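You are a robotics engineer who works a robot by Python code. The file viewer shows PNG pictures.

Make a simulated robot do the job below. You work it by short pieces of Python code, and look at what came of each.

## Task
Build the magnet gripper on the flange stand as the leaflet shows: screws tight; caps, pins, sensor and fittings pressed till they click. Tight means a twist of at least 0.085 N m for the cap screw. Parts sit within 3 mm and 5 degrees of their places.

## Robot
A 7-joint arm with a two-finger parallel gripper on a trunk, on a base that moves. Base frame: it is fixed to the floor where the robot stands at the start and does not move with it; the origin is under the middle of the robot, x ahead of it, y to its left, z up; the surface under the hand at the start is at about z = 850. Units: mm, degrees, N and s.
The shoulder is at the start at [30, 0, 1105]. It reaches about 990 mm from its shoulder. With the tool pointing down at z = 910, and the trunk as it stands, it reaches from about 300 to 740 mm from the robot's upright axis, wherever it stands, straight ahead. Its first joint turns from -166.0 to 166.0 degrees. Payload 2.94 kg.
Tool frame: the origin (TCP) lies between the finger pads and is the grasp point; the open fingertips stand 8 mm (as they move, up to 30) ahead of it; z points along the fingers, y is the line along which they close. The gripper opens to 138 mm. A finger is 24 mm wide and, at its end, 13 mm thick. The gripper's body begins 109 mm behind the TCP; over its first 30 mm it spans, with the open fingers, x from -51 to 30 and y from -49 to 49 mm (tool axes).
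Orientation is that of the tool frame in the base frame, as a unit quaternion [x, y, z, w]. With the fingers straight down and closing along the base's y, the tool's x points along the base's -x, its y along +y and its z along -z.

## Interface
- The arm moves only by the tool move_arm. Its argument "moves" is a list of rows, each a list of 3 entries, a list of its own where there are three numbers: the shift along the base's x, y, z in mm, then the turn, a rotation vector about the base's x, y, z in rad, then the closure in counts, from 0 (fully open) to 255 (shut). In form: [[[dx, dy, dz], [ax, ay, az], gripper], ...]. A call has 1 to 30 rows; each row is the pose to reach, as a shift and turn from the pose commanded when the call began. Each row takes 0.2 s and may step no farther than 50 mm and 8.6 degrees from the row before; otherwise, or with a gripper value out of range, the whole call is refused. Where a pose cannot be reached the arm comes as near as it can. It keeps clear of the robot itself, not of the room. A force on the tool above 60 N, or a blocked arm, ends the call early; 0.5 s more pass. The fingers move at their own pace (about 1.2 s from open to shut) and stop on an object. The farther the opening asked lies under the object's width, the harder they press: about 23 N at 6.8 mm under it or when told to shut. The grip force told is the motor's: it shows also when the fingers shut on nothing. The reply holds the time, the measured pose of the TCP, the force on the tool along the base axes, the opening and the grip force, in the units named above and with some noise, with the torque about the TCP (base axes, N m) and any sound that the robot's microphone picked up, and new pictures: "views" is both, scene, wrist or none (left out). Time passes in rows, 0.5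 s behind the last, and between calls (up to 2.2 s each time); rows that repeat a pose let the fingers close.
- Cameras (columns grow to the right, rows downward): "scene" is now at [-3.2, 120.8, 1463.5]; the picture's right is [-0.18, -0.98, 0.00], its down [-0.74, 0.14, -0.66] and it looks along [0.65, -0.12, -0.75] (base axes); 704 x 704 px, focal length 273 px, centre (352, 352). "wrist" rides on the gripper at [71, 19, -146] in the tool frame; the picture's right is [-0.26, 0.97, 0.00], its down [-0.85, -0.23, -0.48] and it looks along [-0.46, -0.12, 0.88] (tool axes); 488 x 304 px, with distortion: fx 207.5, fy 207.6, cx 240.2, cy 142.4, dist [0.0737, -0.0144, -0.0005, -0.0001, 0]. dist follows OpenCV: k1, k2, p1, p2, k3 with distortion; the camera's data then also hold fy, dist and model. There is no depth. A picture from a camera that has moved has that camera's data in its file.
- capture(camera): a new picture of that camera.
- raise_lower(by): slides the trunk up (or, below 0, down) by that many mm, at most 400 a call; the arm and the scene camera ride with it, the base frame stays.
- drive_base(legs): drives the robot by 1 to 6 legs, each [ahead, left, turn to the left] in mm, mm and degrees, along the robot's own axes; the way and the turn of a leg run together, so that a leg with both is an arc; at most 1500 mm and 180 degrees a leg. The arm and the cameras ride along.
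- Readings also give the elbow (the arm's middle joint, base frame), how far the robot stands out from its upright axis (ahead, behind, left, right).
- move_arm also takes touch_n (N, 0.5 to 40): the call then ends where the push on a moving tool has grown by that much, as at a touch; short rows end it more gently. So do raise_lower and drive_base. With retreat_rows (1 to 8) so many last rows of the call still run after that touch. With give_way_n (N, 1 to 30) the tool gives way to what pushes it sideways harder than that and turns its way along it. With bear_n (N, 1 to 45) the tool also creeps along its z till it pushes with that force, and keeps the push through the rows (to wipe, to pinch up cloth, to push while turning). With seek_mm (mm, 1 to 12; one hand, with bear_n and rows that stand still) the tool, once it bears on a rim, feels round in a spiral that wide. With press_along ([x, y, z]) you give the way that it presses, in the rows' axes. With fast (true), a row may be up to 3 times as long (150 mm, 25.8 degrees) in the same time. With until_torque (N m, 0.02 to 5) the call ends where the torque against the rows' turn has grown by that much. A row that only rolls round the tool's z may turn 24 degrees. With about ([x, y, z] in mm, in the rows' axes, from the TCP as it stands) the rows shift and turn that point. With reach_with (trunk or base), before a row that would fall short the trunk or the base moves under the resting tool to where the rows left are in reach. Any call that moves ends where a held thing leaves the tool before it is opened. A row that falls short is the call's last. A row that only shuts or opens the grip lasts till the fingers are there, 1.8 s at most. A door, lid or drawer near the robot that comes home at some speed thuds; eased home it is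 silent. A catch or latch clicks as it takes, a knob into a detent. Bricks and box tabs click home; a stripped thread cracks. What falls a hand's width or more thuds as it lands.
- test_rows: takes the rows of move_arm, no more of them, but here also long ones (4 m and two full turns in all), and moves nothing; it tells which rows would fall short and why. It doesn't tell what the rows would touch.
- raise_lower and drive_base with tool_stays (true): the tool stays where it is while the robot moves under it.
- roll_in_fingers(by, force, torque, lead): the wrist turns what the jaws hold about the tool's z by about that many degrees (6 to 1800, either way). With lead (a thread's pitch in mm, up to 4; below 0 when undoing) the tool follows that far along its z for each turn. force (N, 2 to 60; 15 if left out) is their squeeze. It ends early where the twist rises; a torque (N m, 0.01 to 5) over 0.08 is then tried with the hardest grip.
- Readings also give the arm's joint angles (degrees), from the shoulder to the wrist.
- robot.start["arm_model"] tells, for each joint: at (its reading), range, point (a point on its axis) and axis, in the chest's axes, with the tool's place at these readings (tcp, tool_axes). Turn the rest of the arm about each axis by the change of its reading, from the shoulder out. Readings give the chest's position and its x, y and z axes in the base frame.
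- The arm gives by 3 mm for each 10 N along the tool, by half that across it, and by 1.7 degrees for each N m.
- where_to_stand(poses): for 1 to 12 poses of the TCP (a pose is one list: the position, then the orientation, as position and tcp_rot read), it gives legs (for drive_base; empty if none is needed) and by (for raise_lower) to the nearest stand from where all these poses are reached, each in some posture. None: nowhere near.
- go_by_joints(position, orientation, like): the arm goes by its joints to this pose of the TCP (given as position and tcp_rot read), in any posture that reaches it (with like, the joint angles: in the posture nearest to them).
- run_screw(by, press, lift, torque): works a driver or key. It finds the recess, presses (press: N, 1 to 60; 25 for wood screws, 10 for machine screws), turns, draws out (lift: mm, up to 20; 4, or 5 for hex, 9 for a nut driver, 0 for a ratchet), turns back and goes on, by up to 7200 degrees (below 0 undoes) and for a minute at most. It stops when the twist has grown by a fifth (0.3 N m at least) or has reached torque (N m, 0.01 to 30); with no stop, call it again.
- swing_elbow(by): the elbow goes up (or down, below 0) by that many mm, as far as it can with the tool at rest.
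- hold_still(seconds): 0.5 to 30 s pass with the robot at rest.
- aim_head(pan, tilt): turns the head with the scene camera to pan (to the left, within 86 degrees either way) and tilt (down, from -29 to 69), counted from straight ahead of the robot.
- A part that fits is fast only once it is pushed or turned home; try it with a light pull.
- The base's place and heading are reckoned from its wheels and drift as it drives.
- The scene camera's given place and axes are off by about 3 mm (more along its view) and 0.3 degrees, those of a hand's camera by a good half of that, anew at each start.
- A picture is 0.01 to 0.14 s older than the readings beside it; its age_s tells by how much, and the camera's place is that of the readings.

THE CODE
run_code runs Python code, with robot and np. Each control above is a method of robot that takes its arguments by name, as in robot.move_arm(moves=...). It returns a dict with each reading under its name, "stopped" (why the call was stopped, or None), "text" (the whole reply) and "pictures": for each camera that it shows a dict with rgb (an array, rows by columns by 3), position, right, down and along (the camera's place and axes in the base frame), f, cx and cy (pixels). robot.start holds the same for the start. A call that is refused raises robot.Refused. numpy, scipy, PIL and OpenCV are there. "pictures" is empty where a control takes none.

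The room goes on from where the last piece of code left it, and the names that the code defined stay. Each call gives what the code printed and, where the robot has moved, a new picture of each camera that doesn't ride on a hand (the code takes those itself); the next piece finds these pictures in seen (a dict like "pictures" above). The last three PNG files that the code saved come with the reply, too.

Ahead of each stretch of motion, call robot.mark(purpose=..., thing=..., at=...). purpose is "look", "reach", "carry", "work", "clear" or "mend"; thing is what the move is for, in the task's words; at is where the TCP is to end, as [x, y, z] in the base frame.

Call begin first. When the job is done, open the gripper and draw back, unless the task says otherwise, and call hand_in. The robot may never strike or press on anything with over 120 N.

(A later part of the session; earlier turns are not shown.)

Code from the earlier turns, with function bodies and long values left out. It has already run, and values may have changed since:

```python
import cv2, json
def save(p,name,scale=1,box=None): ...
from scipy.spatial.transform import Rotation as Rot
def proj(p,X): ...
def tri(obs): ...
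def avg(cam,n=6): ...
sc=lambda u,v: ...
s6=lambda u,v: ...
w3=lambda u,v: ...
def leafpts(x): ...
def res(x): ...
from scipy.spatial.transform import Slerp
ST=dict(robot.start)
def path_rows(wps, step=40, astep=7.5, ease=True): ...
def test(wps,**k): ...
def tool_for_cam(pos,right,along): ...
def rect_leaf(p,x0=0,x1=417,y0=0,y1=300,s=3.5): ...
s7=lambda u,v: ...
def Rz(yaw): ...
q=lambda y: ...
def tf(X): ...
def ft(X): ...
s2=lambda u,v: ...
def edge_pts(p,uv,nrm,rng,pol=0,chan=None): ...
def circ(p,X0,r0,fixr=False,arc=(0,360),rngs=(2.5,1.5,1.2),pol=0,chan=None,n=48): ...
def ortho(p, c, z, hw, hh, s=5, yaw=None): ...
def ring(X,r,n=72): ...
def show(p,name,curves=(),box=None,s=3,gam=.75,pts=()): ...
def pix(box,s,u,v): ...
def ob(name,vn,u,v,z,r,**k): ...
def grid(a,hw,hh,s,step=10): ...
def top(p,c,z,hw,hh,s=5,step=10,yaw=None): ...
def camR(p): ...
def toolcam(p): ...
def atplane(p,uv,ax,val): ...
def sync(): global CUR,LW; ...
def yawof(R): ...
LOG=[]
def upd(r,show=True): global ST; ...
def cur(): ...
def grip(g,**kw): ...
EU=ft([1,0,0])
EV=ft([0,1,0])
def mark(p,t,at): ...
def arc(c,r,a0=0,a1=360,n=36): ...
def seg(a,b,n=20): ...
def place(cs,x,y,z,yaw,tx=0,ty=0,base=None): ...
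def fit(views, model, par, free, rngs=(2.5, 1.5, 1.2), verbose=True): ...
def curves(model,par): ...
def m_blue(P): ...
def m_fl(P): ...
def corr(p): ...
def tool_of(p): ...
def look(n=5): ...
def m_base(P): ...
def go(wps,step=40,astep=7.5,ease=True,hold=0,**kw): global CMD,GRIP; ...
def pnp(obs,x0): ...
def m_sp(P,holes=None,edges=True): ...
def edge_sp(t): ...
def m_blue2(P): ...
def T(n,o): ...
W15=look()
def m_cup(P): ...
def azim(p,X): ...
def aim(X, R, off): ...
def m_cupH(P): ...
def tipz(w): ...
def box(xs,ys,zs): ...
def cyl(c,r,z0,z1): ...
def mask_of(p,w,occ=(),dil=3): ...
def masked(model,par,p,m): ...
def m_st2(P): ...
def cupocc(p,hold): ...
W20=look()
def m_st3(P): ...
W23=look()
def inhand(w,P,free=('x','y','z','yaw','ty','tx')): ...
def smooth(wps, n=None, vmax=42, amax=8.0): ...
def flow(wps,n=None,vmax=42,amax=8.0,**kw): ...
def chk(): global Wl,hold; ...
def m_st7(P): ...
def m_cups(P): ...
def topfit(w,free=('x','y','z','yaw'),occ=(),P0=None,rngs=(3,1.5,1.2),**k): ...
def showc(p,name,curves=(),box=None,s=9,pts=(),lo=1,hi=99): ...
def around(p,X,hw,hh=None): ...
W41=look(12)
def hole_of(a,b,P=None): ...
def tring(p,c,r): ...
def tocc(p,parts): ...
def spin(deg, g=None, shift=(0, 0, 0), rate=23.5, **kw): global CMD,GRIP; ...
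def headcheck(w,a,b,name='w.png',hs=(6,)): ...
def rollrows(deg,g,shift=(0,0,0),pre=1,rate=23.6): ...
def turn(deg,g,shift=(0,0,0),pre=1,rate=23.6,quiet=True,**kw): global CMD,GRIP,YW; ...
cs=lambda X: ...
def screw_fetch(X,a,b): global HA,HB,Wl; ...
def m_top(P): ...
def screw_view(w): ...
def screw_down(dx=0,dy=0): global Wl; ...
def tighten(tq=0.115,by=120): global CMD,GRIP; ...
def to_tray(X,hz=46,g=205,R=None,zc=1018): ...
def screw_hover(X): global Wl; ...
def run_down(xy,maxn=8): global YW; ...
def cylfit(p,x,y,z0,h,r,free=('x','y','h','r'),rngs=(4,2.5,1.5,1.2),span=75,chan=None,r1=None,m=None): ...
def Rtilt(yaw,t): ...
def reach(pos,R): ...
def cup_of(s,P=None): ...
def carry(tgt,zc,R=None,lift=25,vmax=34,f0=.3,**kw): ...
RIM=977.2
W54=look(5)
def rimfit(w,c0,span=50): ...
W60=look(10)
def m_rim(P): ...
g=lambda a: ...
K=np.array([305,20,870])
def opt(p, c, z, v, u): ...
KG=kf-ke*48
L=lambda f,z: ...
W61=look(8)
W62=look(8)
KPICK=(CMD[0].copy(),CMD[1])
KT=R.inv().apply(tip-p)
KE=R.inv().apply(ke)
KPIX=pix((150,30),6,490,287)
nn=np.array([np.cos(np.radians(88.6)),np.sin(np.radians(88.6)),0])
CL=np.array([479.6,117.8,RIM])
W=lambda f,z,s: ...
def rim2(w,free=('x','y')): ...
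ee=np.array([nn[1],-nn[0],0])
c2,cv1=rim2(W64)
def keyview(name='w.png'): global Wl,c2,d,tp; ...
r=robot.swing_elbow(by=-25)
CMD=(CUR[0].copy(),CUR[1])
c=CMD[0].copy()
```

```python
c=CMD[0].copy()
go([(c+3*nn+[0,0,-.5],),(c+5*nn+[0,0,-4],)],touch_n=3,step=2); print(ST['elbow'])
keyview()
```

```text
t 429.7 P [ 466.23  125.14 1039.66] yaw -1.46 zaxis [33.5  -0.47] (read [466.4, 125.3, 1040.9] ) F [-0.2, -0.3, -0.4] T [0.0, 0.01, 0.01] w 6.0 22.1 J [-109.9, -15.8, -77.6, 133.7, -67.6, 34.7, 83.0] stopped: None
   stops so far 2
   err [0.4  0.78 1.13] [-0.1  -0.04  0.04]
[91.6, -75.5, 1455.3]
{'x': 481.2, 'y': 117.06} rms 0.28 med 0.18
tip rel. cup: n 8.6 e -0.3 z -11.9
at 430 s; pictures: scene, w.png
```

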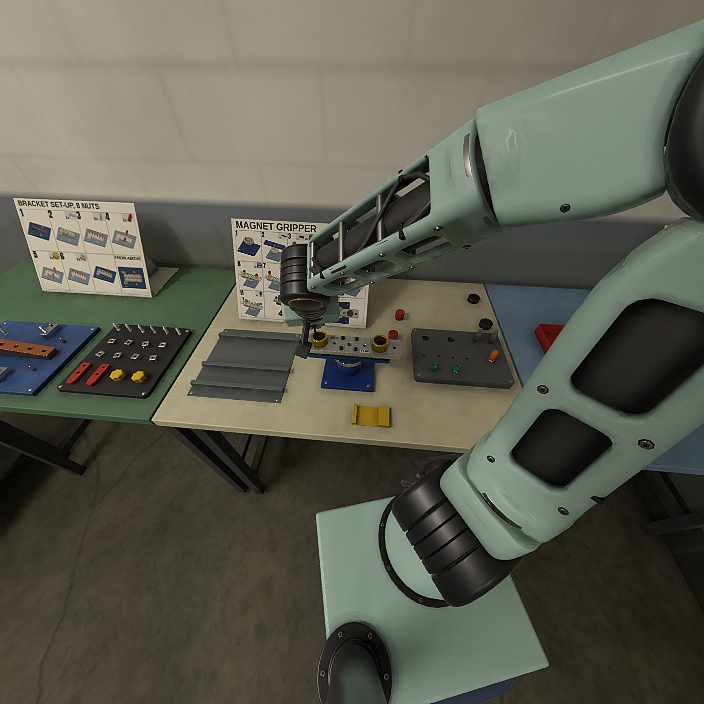

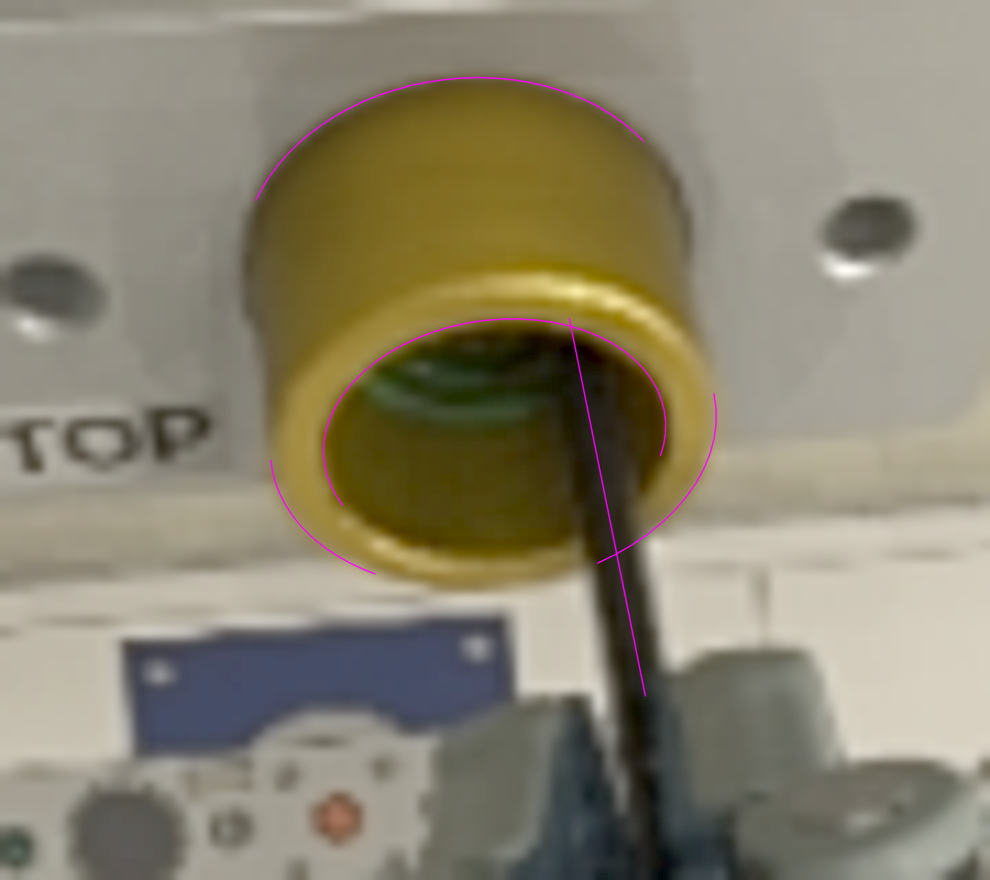

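```python
def rimfull(w,c0,arcs=((0,360),)):
    def mod(P): return place([arc((0,0,0),15.4,a,b,int((b-a)/6)) for a,b in arcs]+[arc((0,0,0),19.9,azim(w,c0)-40,azim(w,c0)+40,14)],P['x'],P['y'],P['z'],0)
    P=fit(w,mod,dict(x=c0[0],y=c0[1],z=RIM),['x','y'],rngs=(2.5,1.5,1.2)); return np.array([P['x'],P['y'],RIM])
CR=np.array([436.5,-27.8,RIM])
a54=azim(W54,CR); r54=rimfull(W54,CR,((a54+130,a54+230),(a54-40,a54+40))); r60=rimfull(W60,CR)
g=lambda a:np.clip((a/110.)**.7*255,0,255).astype(np.uint8)
Wk=look(12)
ims=[]
for w,c in ((W54,r54),(W60,r60),(Wk,c2)):
    a=grid(g(ortho(w,c,961,20,20,12)),20,20,12,5); cv2.circle(a,(240,240),int(12.1*12),(255,0,255),1); ims.append(a)
save(np.hstack(ims),'w.png')
```

```text
{'x': 436.9, 'y': -28.13} rms 0.33 med 0.17
{'x': 436.56, 'y': -27.12} rms 0.42 med 0.24
at 430 s; pictures: w.png
```

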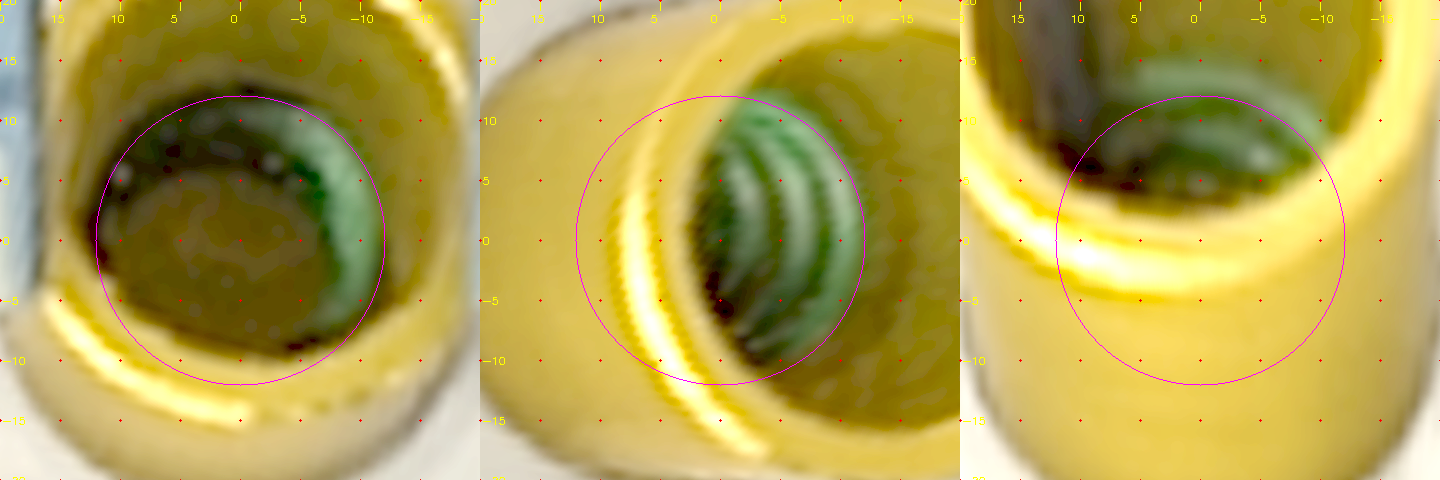

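```python
c=CMD[0]-8.0*nn
go([(c,),(c+[0,0,-9],)],touch_n=2,step=4); print(ST['elbow'])
def springview():
    global Wk
    keyview(None); Wk=look(12)
    a=grid(g(ortho(Wk,c2,961,20,20,16)),20,20,16,5); cv2.circle(a,(320,320),int(12.1*16),(255,0,255),1); save(a,'w.png')
springview()
```

```text
t 431.3 P [ 466.33  118.48 1029.23] yaw -1.63 zaxis [33.46 -0.47] (read [467.0, 117.3, 1029.5] ) F [0.2, -0.5, 0.2] T [0.0, -0.02, 0.01] w 6.0 21.9 J [-110.5, -14.2, -80.6, 134.9, -69.0, 31.5, 84.0] stopped: None
   stops so far 2
   err [ 0.7   2.11 -0.3 ] [-0.01  0.   -0.07]
[91.2, -64.0, 1452.7]
{'x': 480.3, 'y': 117.78} rms 0.30 med 0.17
tip rel. cup: n 1.3 e 0.9 z -22.4
at 431 s; pictures: scene, w.png
```

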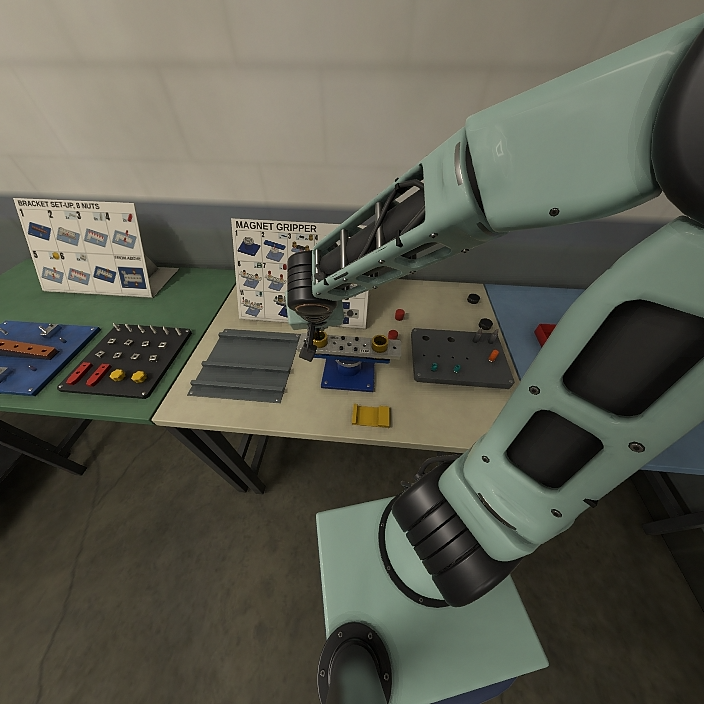

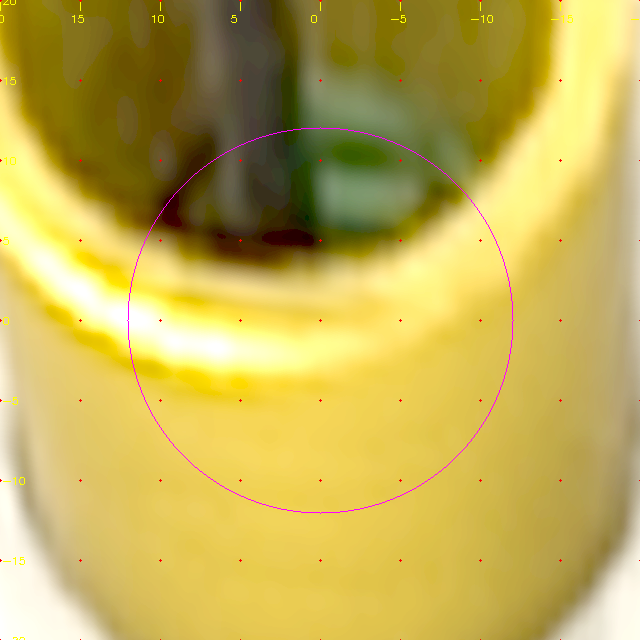

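```python
go([(CMD[0]-7.2*EU-0.3*EV,)],touch_n=2.5,step=2.5); print(ST['elbow'])
springview()
```

```text
t 432.4 P [ 459.5   119.31 1029.79] yaw -1.43 zaxis [33.47 -0.45] (read [459.1, 120.0, 1029.1] ) F [-1.1, 0.5, -1.0] T [-0.01, -0.03, 0.01] w 6.0 22.0 J [-108.1, -15.3, -76.9, 135.9, -69.9, 33.1, 85.4] stopped: None
   stops so far 2
   err [0.86 1.2  0.26] [-0.09 -0.01  0.07]
[87.6, -72.4, 1453.6]
{'x': 481.51, 'y': 117.19} rms 0.30 med 0.17
tip rel. cup: n 2.5 e -7.2 z -21.8
at 432 s; pictures: scene, w.png
```

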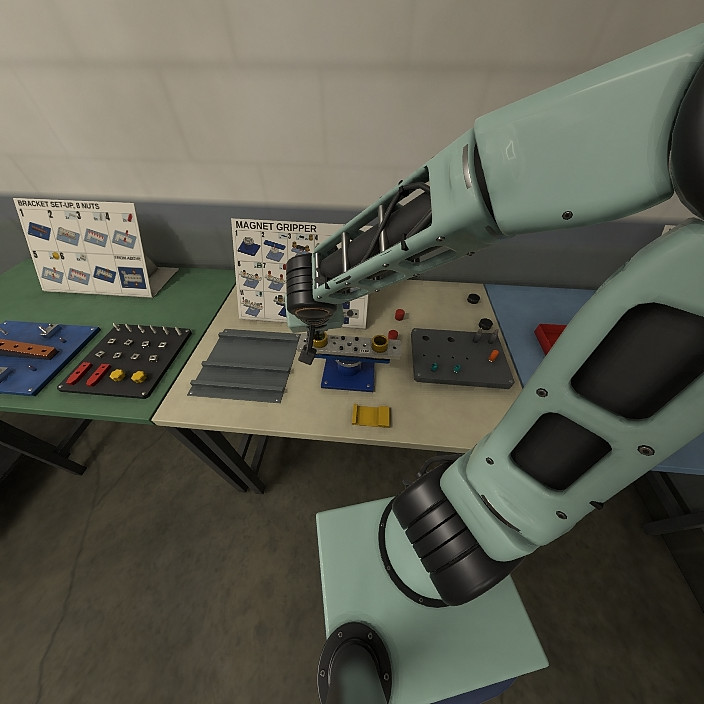

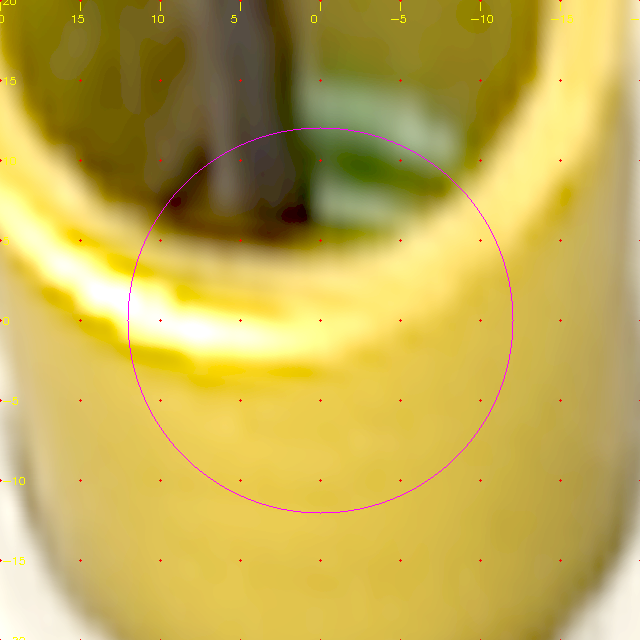

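```python
import inspect
print(CMD[0], CMD[1].as_quat(), KPICK, KT, KE)
print(ST['text'])
```

```text
[ 458.64  118.12 1029.53] [ 0.01  0.95 -0.    0.31] (array([278.09,   6.97, 885.67]), Rotation.from_matrix(array([[ 0.1 ,  0.99,  0.09],
                            [ 0.76, -0.13,  0.64],
                            [ 0.64,  0.  , -0.77]]))) [31.4   0.44 69.05] [ 0.64 -0.01  0.77]
t: 432.4
position: [459.1, 120.0, 1029.1]
tcp_rot: [0.012, 0.952, -0.001, 0.307]
force: [-1.1, 0.5, -1.0]
wrist_torque: [-0.01, -0.03, 0.01]
width: 6.0
grip_force: 22.0
joint angles: [-108.1, -15.3, -76.9, 135.9, -69.9, 33.1, 85.4]
elbow: [87.6, -72.4, 1453.6]
joints allow a turn about the tool's z of: [100.0, -260.0]
trunk travel left (down, up): [-325.0, 129.0]
robot x, y, heading: [1.0, 1.5, 0.0]
stands out: [485.0, 283.0, 283.0, 283.0]
chest position: [-0.1, 0.0, 1104.6]
chest axes: [[1.0, 0.0, 0.0001], [0.0, 1.0, -0.0001], [-0.0001, 0.0001, 1.0]]
head pan, tilt: [-10.4, 48.9]
stops so far: 2
at 432 s; pictures: none, as the robot has not moved
```

```python
keyview('w.png')
S=avg('scene',6); show(S,'s.png',box=(200,150,560,480),s=3)
show(Wl,'w2.png',s=2)
```

```text
{'x': 481.51, 'y': 117.19} rms 0.30 med 0.17
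tip rel. cup: n 2.5 e -7.2 z -21.8
at 432 s; pictures: w.png, s.png, w2.png
```

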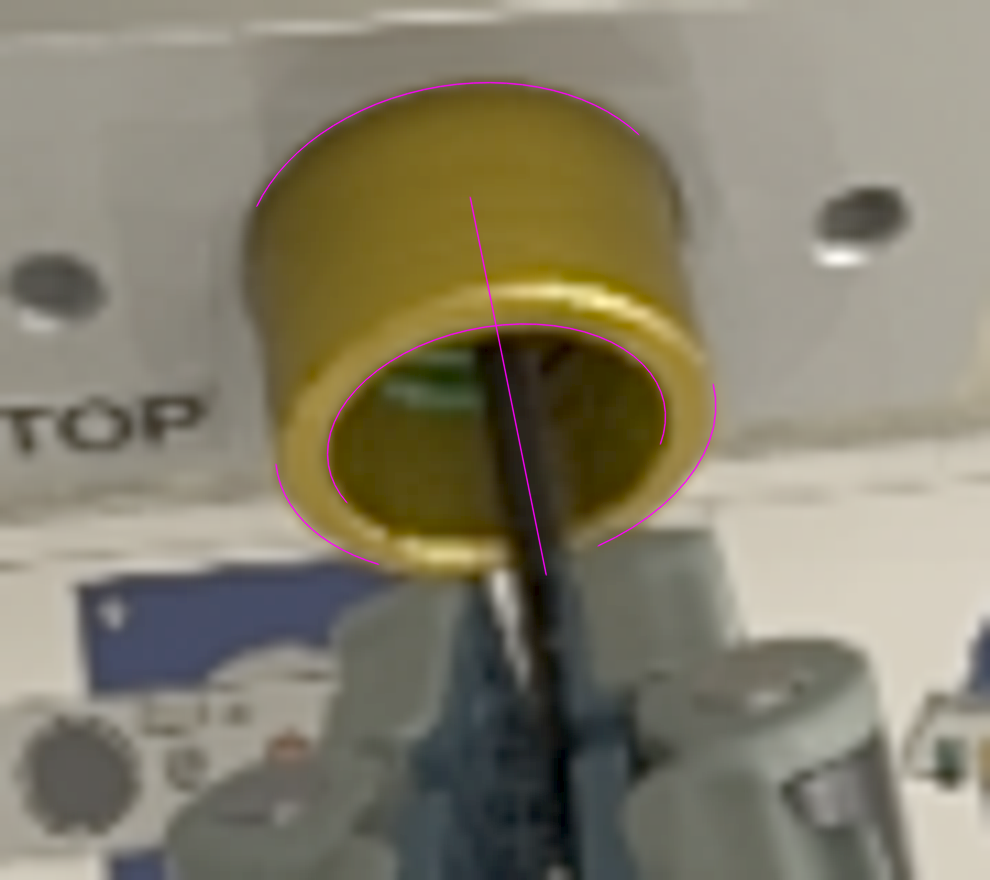

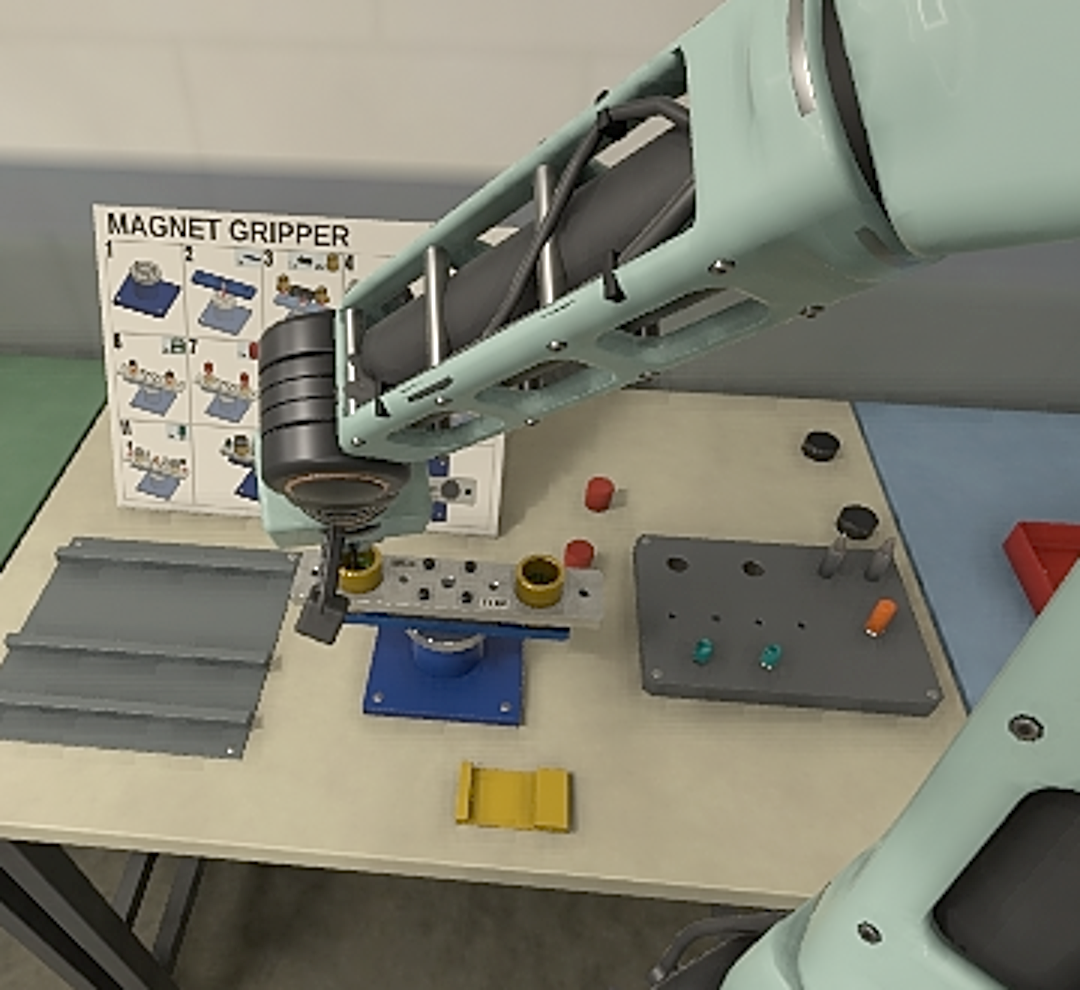

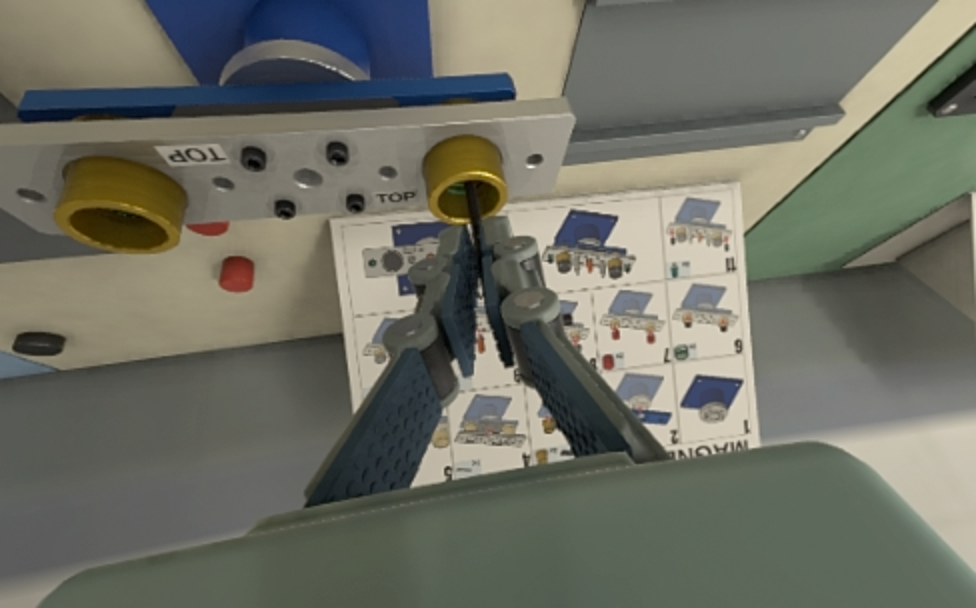

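```python
springview()
S=avg('scene',16)
a=show(S,None,box=around(S,np.array([*CL[:2],965]),14,14),s=18,gam=.55); b=show(S,None,box=around(S,np.array([*CR[:2],965]),14,14),s=18,gam=.55)
save(np.hstack([a,b]),'s.png')
print(nn,ee,EU,EV,CL,CR)
```

```text
{'x': 481.51, 'y': 117.19} rms 0.30 med 0.16
tip rel. cup: n 2.5 e -7.2 z -21.8
[0.02 1.   0.  ] [ 1.   -0.02  0.  ] [ 0.96 -0.28  0.  ] [0.28 0.96 0.  ] [479.6 117.8 977.2] [436.5 -27.8 977.2]
at 432 s; pictures: w.png, s.png
```

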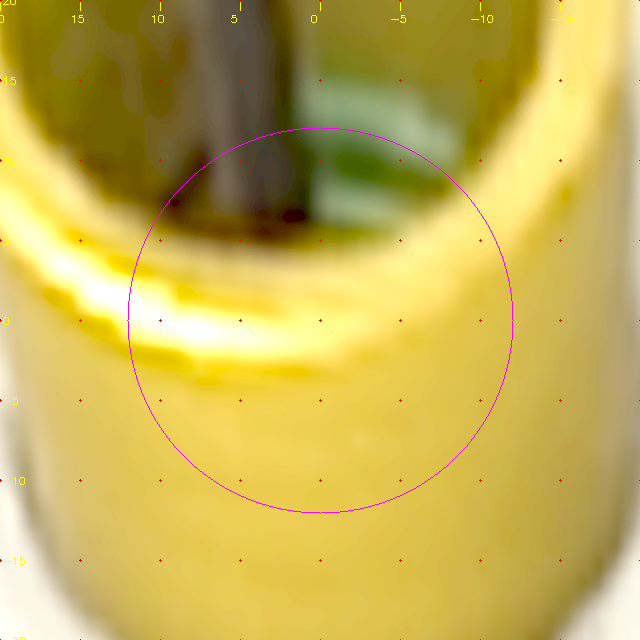

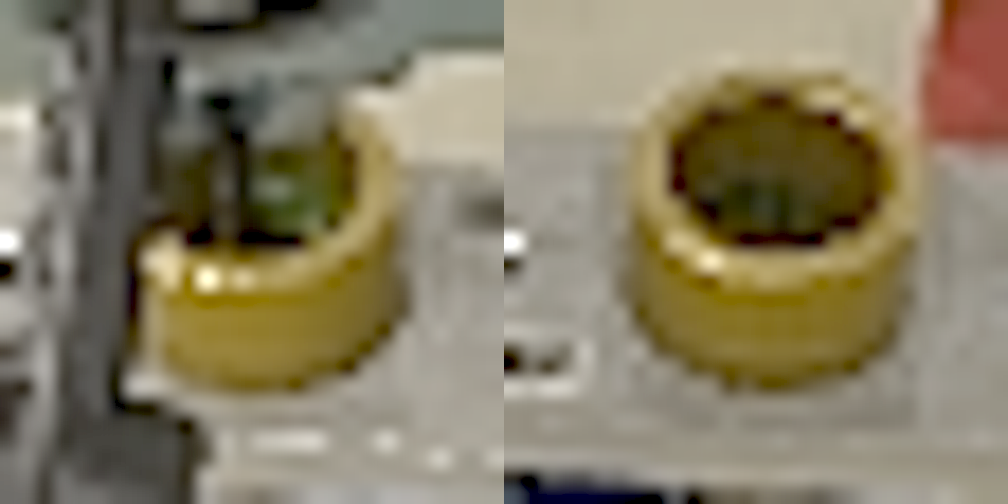

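```python
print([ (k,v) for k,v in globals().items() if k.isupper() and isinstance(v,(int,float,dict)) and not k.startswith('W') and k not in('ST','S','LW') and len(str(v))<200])
p,R=tool_of(Wl); print('key dir',R.apply(KE),'cam',Wl['position'],'elev',np.degrees(np.arctan2(Wl['position'][2]-961,np.linalg.norm(Wl['position'][:2]-CL[:2]))))
a=show(W15,None,s=2); b=show(W20,None,s=2); save(np.vstack([a,b]),'s.png')
```

```text
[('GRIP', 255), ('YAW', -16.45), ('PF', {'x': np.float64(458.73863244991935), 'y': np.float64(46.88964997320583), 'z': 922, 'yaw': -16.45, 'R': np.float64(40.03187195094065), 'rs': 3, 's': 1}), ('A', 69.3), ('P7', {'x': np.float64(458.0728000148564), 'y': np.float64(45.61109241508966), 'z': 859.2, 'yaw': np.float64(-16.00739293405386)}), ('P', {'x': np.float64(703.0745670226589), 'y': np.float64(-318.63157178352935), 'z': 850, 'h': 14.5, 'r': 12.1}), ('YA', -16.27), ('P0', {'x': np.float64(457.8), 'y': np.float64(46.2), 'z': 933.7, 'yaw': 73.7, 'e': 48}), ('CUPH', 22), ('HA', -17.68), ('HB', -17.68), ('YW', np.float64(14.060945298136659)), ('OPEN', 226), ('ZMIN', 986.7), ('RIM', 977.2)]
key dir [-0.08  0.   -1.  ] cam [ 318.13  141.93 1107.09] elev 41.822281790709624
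at 432 s; pictures: s.png
```

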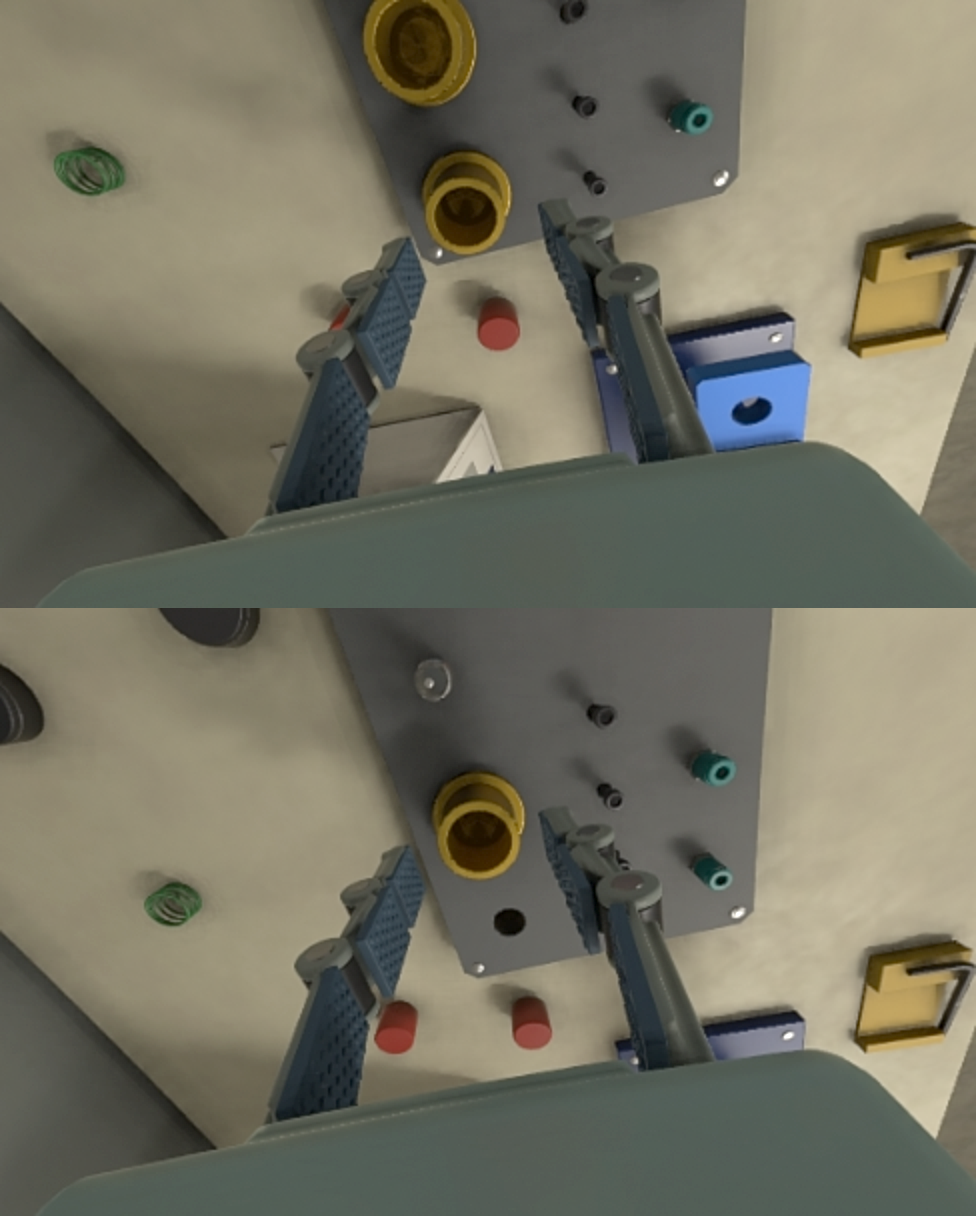

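```python
Wk0=Wk
tgt=CMD[0]-2.3*EU+[0,0,-3]
mark('mend','left spring',tgt)
go([(CMD[0]+(tgt-CMD[0])*f,) for f in (.35,.7,1)],ease=False,hold=1,touch_n=4)
springview(); show(Wl,'w2.png',box=around(Wl,c2,45,40),s=9,gam=.6)
```

```text
t 433.4 P [ 456.67  121.05 1026.69] yaw -1.61 zaxis [33.48 -0.45] (read [456.6, 120.0, 1027.3] ) F [-1.0, 1.1, -0.4] T [0.03, -0.02, 0.01] w 6.0 21.8 J [-108.0, -14.7, -76.8, 136.6, -70.4, 32.4, 86.4] stopped: None
   stops so far 2
   err [0.24 2.29 0.16] [-0.   -0.02 -0.05]
{'x': 481.42, 'y': 118.26} rms 0.30 med 0.16
tip rel. cup: n 3.2 e -9.9 z -24.9
at 433 s; pictures: scene, w.png, w2.png
```

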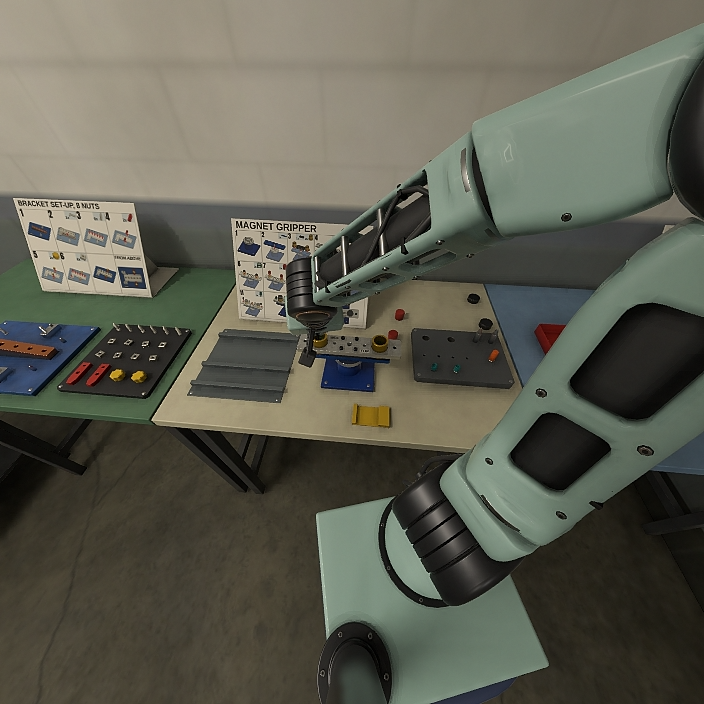

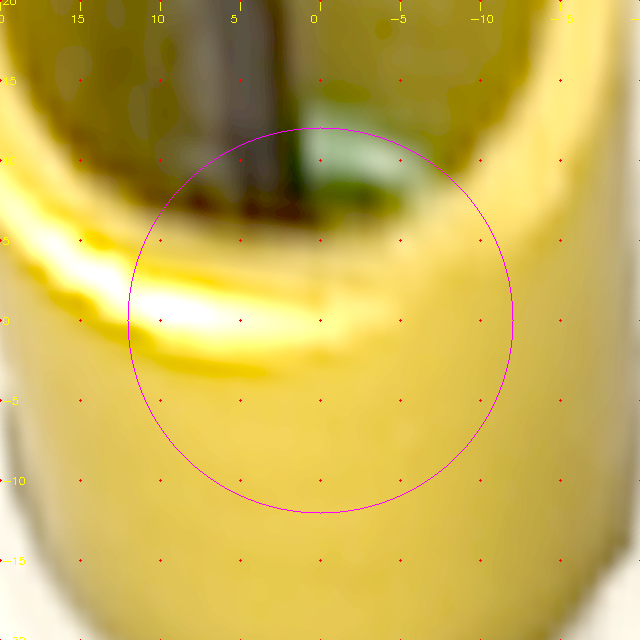

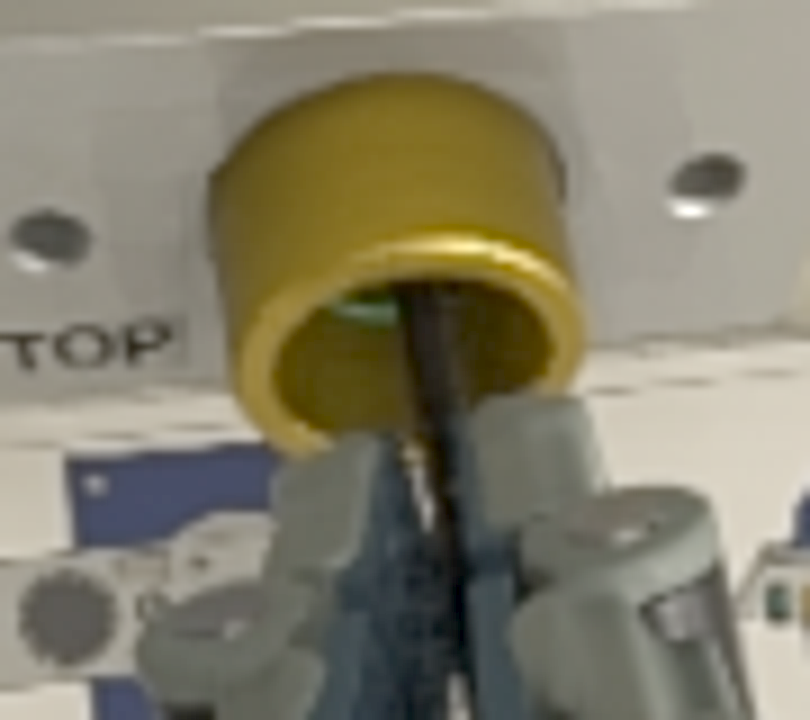

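```python
pics={k:v for k,v in globals().items() if isinstance(v,dict) and 'rgb' in v and 'position' in v}
Kc=np.array([300,15,870.])
for k,v in pics.items():
    uv=proj(v,Kc[None])[0]; H,Wd=v['rgb'].shape[:2]; dist=np.linalg.norm(v['position']-Kc)
    if 0<uv[0]<Wd and 0<uv[1]<H and (Kc-v['position'])@v['along']>0: print(k,np.round(v['position']),np.round(uv),round(dist))
print(KPICK[1].apply(KE), KPICK[0]+KPICK[1].apply(KT))
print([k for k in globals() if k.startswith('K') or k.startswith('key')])
```

```text
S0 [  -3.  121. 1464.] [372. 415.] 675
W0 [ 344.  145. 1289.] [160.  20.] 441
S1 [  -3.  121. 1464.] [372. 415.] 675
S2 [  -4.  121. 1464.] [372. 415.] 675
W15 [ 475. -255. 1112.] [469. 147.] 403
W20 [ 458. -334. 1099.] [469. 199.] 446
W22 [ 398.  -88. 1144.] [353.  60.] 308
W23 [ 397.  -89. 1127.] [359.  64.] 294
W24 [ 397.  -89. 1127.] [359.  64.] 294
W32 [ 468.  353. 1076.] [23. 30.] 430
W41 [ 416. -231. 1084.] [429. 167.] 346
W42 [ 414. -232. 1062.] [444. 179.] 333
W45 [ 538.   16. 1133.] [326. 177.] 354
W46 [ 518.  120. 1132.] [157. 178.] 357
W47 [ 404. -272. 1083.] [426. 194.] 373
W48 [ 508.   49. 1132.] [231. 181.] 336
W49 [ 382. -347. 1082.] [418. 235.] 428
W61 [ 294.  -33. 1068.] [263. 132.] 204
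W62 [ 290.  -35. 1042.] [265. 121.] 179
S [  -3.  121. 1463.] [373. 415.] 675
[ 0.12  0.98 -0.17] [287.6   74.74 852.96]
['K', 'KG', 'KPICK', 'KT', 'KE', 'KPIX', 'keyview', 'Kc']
at 433 s; pictures: none, as the robot has not moved
```

```python
a=show(W62,None,s=2); b=show(W61,None,s=2); save(np.vstack([a,b]),'s.png')
a=show(W41,None,box=(390,120,488,220),s=7); b=show(W23,None,box=(310,10,408,110),s=7); save(np.hstack([a,b]),'w.png')
print(K,KG,KPIX)
for t,p_,R_,J,F in LOG[-45:]: print(round(t,1),p_,np.round(R_.apply([0,0,1]),2),np.round(R_.apply([0,1,0]),2),F)
```

```text
[305  20 870] [282.03  28.03 860.93] (231.25, 77.41666666666666)
335.0 [ 420.51 -284.45  918.02] [-0.01  0.   -1.  ] [-0.96  0.28  0.01] [-0.6, -0.7, -0.3]
335.8 [ 420.42 -284.46  917.92] [-0.01  0.   -1.  ] [-0.96  0.28  0.01] [-0.5, -0.6, 0.5]
339.5 [ 468.39   22.78 1032.43] [-0.01  0.   -1.  ] [-0.96  0.28  0.01] [-0.3, -0.8, -0.1]
342.2 [471.    24.11 991.58] [-0. -0. -1.] [-0.96  0.28  0.  ] [3.0, 0.0, -0.2]
344.6 [468.23  22.43 992.21] [ 0.   -0.01 -1.  ] [ 0.55 -0.84  0.01] [-0.5, -1.0, 1.8]
348.0 [468.4   23.31 989.84] [-0.   -0.01 -1.  ] [-0.71 -0.71  0.01] [-0.1, 0.5, -0.6]
351.5 [468.12  22.95 990.07] [ 0.01 -0.01 -1.  ] [ 0.54 -0.84  0.01] [1.4, -1.7, -0.1]
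354.8 [469.58  23.11 989.3 ] [-0.   -0.01 -1.  ] [-0.71 -0.71  0.01] [0.3, 0.4, -0.3]
358.1 [470.41  24.01 988.88] [ 0.01 -0.   -1.  ] [ 0.54 -0.84  0.01] [1.9, 0.1, 0.1]
361.6 [469.08  24.   986.66] [ 0.   -0.01 -1.  ] [-0.7  -0.71  0.01] [-1.1, 1.4, -0.5]
364.8 [469.31  22.83 990.13] [ 0.01 -0.   -1.  ] [ 0.54 -0.84  0.01] [2.5, -2.7, 0.1]
368.1 [467.16  22.11 988.91] [-0.   -0.01 -1.  ] [-0.7  -0.71  0.01] [0.7, 0.5, 0.4]
371.6 [469.17  22.58 987.18] [ 0.01 -0.01 -1.  ] [ 0.55 -0.84  0.01] [1.6, -0.2, 0.0]
374.8 [469.23  22.66 988.13] [-0.01 -0.01 -1.  ] [-0.7  -0.71  0.01] [0.0, -0.1, 0.2]
378.1 [469.05  22.88 987.31] [ 0.01 -0.   -1.  ] [ 0.54 -0.84  0.01] [2.7, -0.8, -0.7]
381.4 [467.59  22.62 985.76] [-0.01 -0.01 -1.  ] [-0.7  -0.71  0.01] [-0.9, -0.6, 0.5]
383.8 [468.47  22.34 986.08] [ 0.    0.01 -1.  ] [-0.36  0.93  0.01] [-0.9, 0.1, -0.4]
384.5 [470.6   22.54 986.58] [ 0.    0.01 -1.  ] [-0.24  0.97  0.01] [0.4, -0.1, -0.9]
385.1 [470.6   22.57 986.58] [ 0.    0.01 -1.  ] [-0.24  0.97  0.01] [-0.2, 0.3, 0.3]
388.3 [ 246.1  -298.49  920.72] [ 0.01  0.   -1.  ] [0.29 0.96 0.  ] [0.1, 0.5, -0.1]
389.8 [ 244.19 -300.82  889.73] [ 0.01  0.   -1.  ] [0.29 0.96 0.  ] [0.1, -0.2, 0.3]
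390.7 [ 244.31 -300.85  889.65] [ 0.01  0.   -1.  ] [0.29 0.96 0.  ] [0.7, -1.3, -0.2]
394.1 [ 436.69  -27.57 1023.09] [ 0.01  0.   -1.  ] [0.29 0.96 0.  ] [0.5, 1.0, 0.5]
395.8 [ 434.25  -26.95 1008.03] [ 0.01 -0.   -1.  ] [0.29 0.96 0.  ] [0.5, 0.1, 0.6]
396.8 [ 436.2   -27.83 1008.99] [ 0.  0. -1.] [0.29 0.96 0.  ] [-0.6, 0.7, 1.6]
399.9 [ 696.23 -316.33  920.55] [ 0.19 -0.09 -0.98] [0.4  0.91 0.  ] [-0.2, 0.1, 0.4]
401.3 [ 698.04 -317.56  888.5 ] [ 0.19 -0.08 -0.98] [0.4  0.92 0.  ] [0.7, -0.5, 0.9]
402.1 [ 698.07 -317.58  888.53] [ 0.19 -0.08 -0.98] [0.4  0.92 0.  ] [-0.2, 0.9, 0.0]
406.0 [ 475.08  117.65 1022.75] [ 0.2  -0.06 -0.98] [0.29 0.96 0.01] [-0.1, -0.4, -1.1]
407.3 [ 476.3   118.72 1010.8 ] [ 0.2  -0.05 -0.98] [0.29 0.96 0.01] [-0.5, 0.0, 0.1]
407.8 [ 475.63  117.75 1010.38] [ 0.2  -0.06 -0.98] [0.29 0.96 0.01] [0.2, -0.1, 0.5]
409.8 [ 534.96   86.21 1016.65] [ 0.01  0.   -1.  ] [0.29 0.96 0.01] [-0.7, -0.4, -0.2]
413.0 [280.42   9.07 911.34] [ 0.09  0.63 -0.77] [ 0.99 -0.14  0.  ] [-0.5, -0.5, 0.2]
414.7 [276.2    6.82 885.57] [ 0.09  0.63 -0.77] [ 0.99 -0.14  0.  ] [0.2, -0.1, -0.8]
415.4 [276.1    6.89 885.46] [ 0.09  0.63 -0.77] [ 0.99 -0.14  0.  ] [-0.5, -0.2, 0.1]
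420.5 [ 464.7   108.15 1062.58] [ 0.59 -0.01 -0.8 ] [0.02 1.   0.  ] [0.1, 0.1, -0.9]
421.7 [ 464.9   106.02 1057.2 ] [ 0.59 -0.01 -0.81] [0.02 1.   0.  ] [0.2, -0.2, -0.7]
422.5 [ 465.32  105.73 1056.15] [ 0.58 -0.01 -0.81] [0.02 1.   0.01] [0.2, -0.8, -1.0]
424.7 [ 465.36  105.37 1056.03] [ 0.58 -0.01 -0.81] [0.02 1.   0.01] [-0.3, 0.3, 0.1]
426.5 [ 464.87  106.03 1035.94] [ 0.58 -0.01 -0.81] [0.02 1.   0.01] [0.0, 0.7, 0.9]
428.4 [ 466.21  119.76 1042.21] [ 0.58 -0.01 -0.81] [0.02 1.   0.  ] [-0.2, 0.4, 0.0]
429.7 [ 466.23  125.14 1039.66] [ 0.58 -0.01 -0.81] [0.02 1.   0.01] [-0.2, -0.3, -0.4]
431.3 [ 466.33  118.48 1029.23] [ 0.58 -0.01 -0.81] [0.02 1.   0.01] [0.2, -0.5, 0.2]
432.4 [ 459.5   119.31 1029.79] [ 0.58 -0.01 -0.81] [0.02 1.   0.01] [-1.1, 0.5, -1.0]
433.4 [ 456.67  121.05 1026.69] [ 0.58 -0.01 -0.81] [0.02 1.   0.01] [-1.0, 1.1, -0.4]
at 433 s; pictures: s.png, w.png
```

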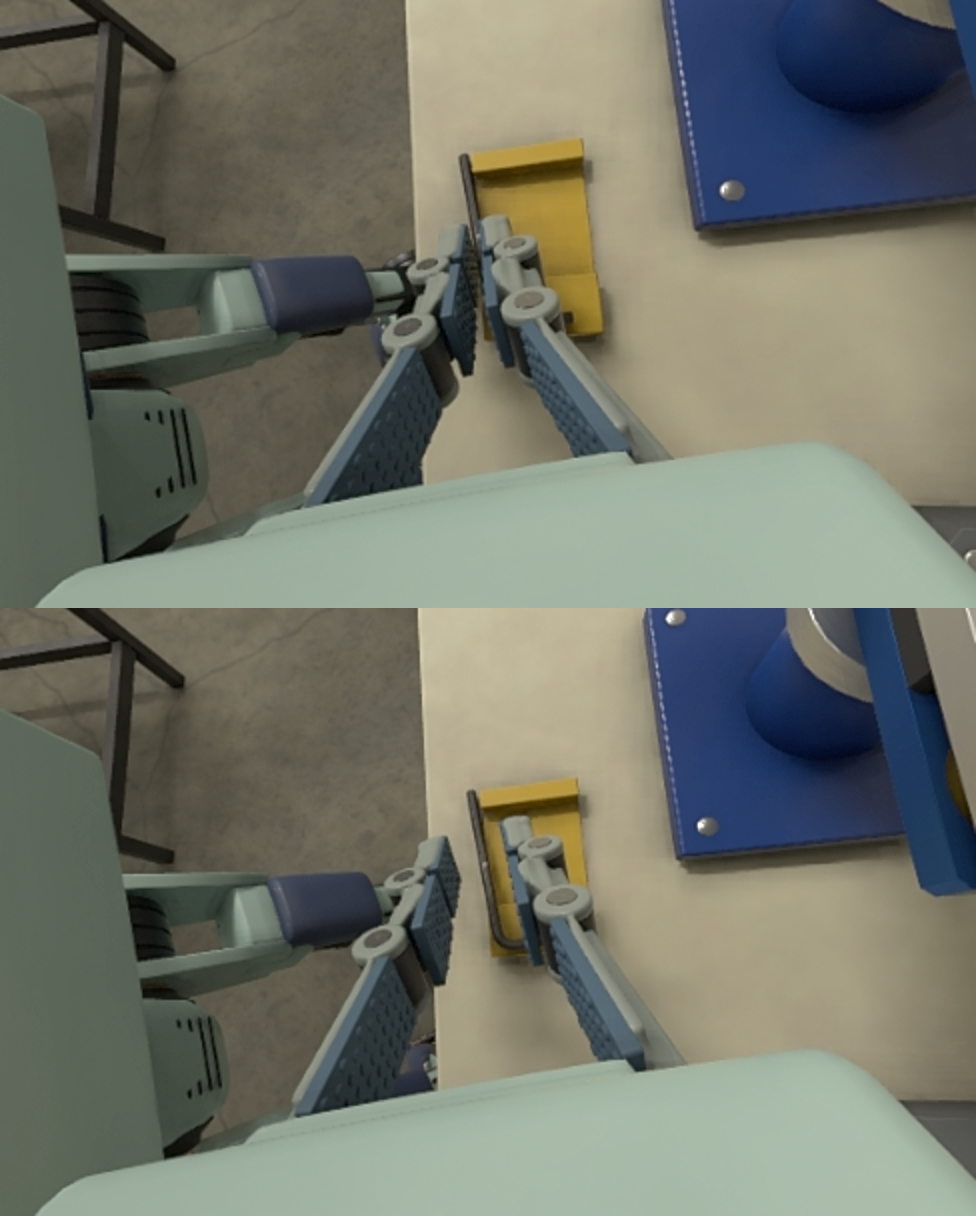

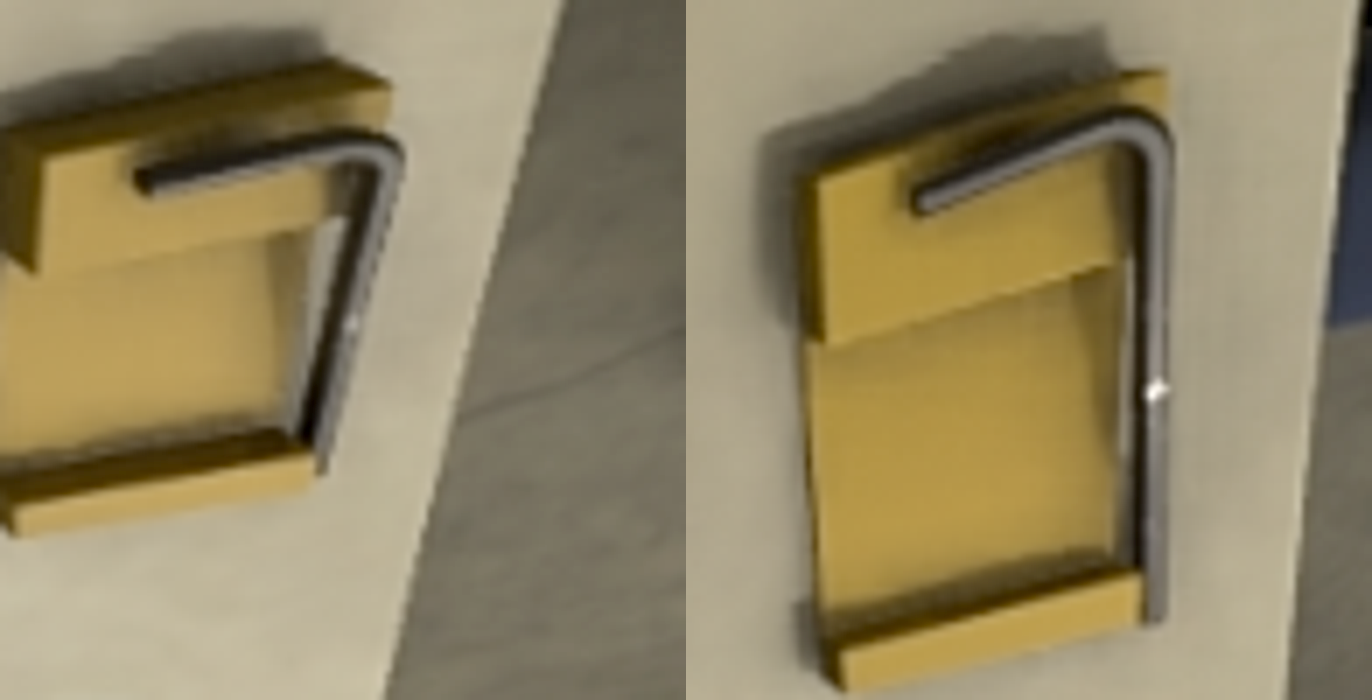

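```python
R0=CMD[1]; Rk=KPICK[1]; sl=Slerp([0,1],Rot.concatenate([R0,Rk]))
t0=CMD[0]+R0.apply(KT); t1=KPICK[0]+Rk.apply(KT)
def tw(tip,f): R=sl(f); return (np.array(tip)-R.apply(KT),R)
out=[tw(t0+3*EU+[0,0,2],0),tw(t0+6*EU+[0,0,14],0),tw(t0+7*EU+[0,0,36],0)]
wps=[tw(t0+7*EU+[0,0,48],0.0),tw([445,112,1005],.08),tw([385,100,990],.3),tw([320,85,935],.7),tw(t1+[1,0,40],.97),tw(t1+[-.6,0,22],1)]
for w in out+wps: print(np.round(w[0]))
rows=path_rows(smooth(out+wps,vmax=34),49.9,8.55,False); print(len(rows)); print(robot.test_rows(moves=rows)['text'])
print(np.round([np.linalg.norm(np.array(b[0])-a[0]) for a,b in zip([[np.zeros(3)]]+rows,rows)]))
```

```text
[ 459.  118. 1029.]
[ 462.  117. 1041.]
[ 463.  117. 1063.]
[ 463.  117. 1075.]
[ 436.  106. 1080.]
[ 387.   77. 1062.]
[324.  31. 988.]
[281.   8. 928.]
[277.   7. 908.]
19
every row is in reach
[ 6. 17. 28. 26. 21. 19. 18. 17. 18. 19. 19. 20. 19. 19. 18. 20. 20. 17.  6.]
at 433 s; pictures: scene
```

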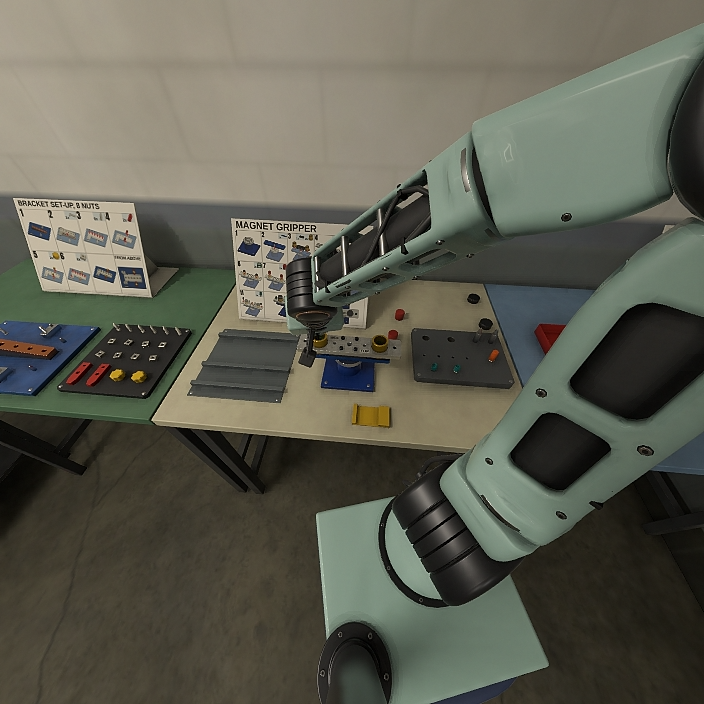

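```python
mark('mend','hex key',out[-1][0])
o=[tw(t0+2*EU+[0,0,.5],0),tw(t0+5*EU+[0,0,4],0),tw(t0+7*EU+[0,0,14],0),tw(t0+7*EU+[0,0,30],0),tw(t0+7*EU+[0,0,44],0)]
go(o,ease=False)
springview(); show(Wl,'w2.png',box=around(Wl,c2,45,40),s=9,gam=.6)
```

```text
t 434.9 P [ 462.88  117.36 1069.6 ] yaw -1.59 zaxis [33.49 -0.45] (read [463.9, 116.2, 1070.4] ) F [0.0, 0.5, -1.1] T [-0.02, 0.0, -0.01] w 6.0 22.0 J [-103.3, -22.5, -67.8, 131.8, -65.8, 43.0, 78.4] stopped: None
   stops so far 2
   err [-0.27  0.57 -0.93] [-0.02 -0.03 -0.04]
{'x': 480.26, 'y': 117.86} rms 0.21 med 0.11
tip rel. cup: n 0.0 e -2.5 z 18.0
at 435 s; pictures: scene, w.png, w2.png
```

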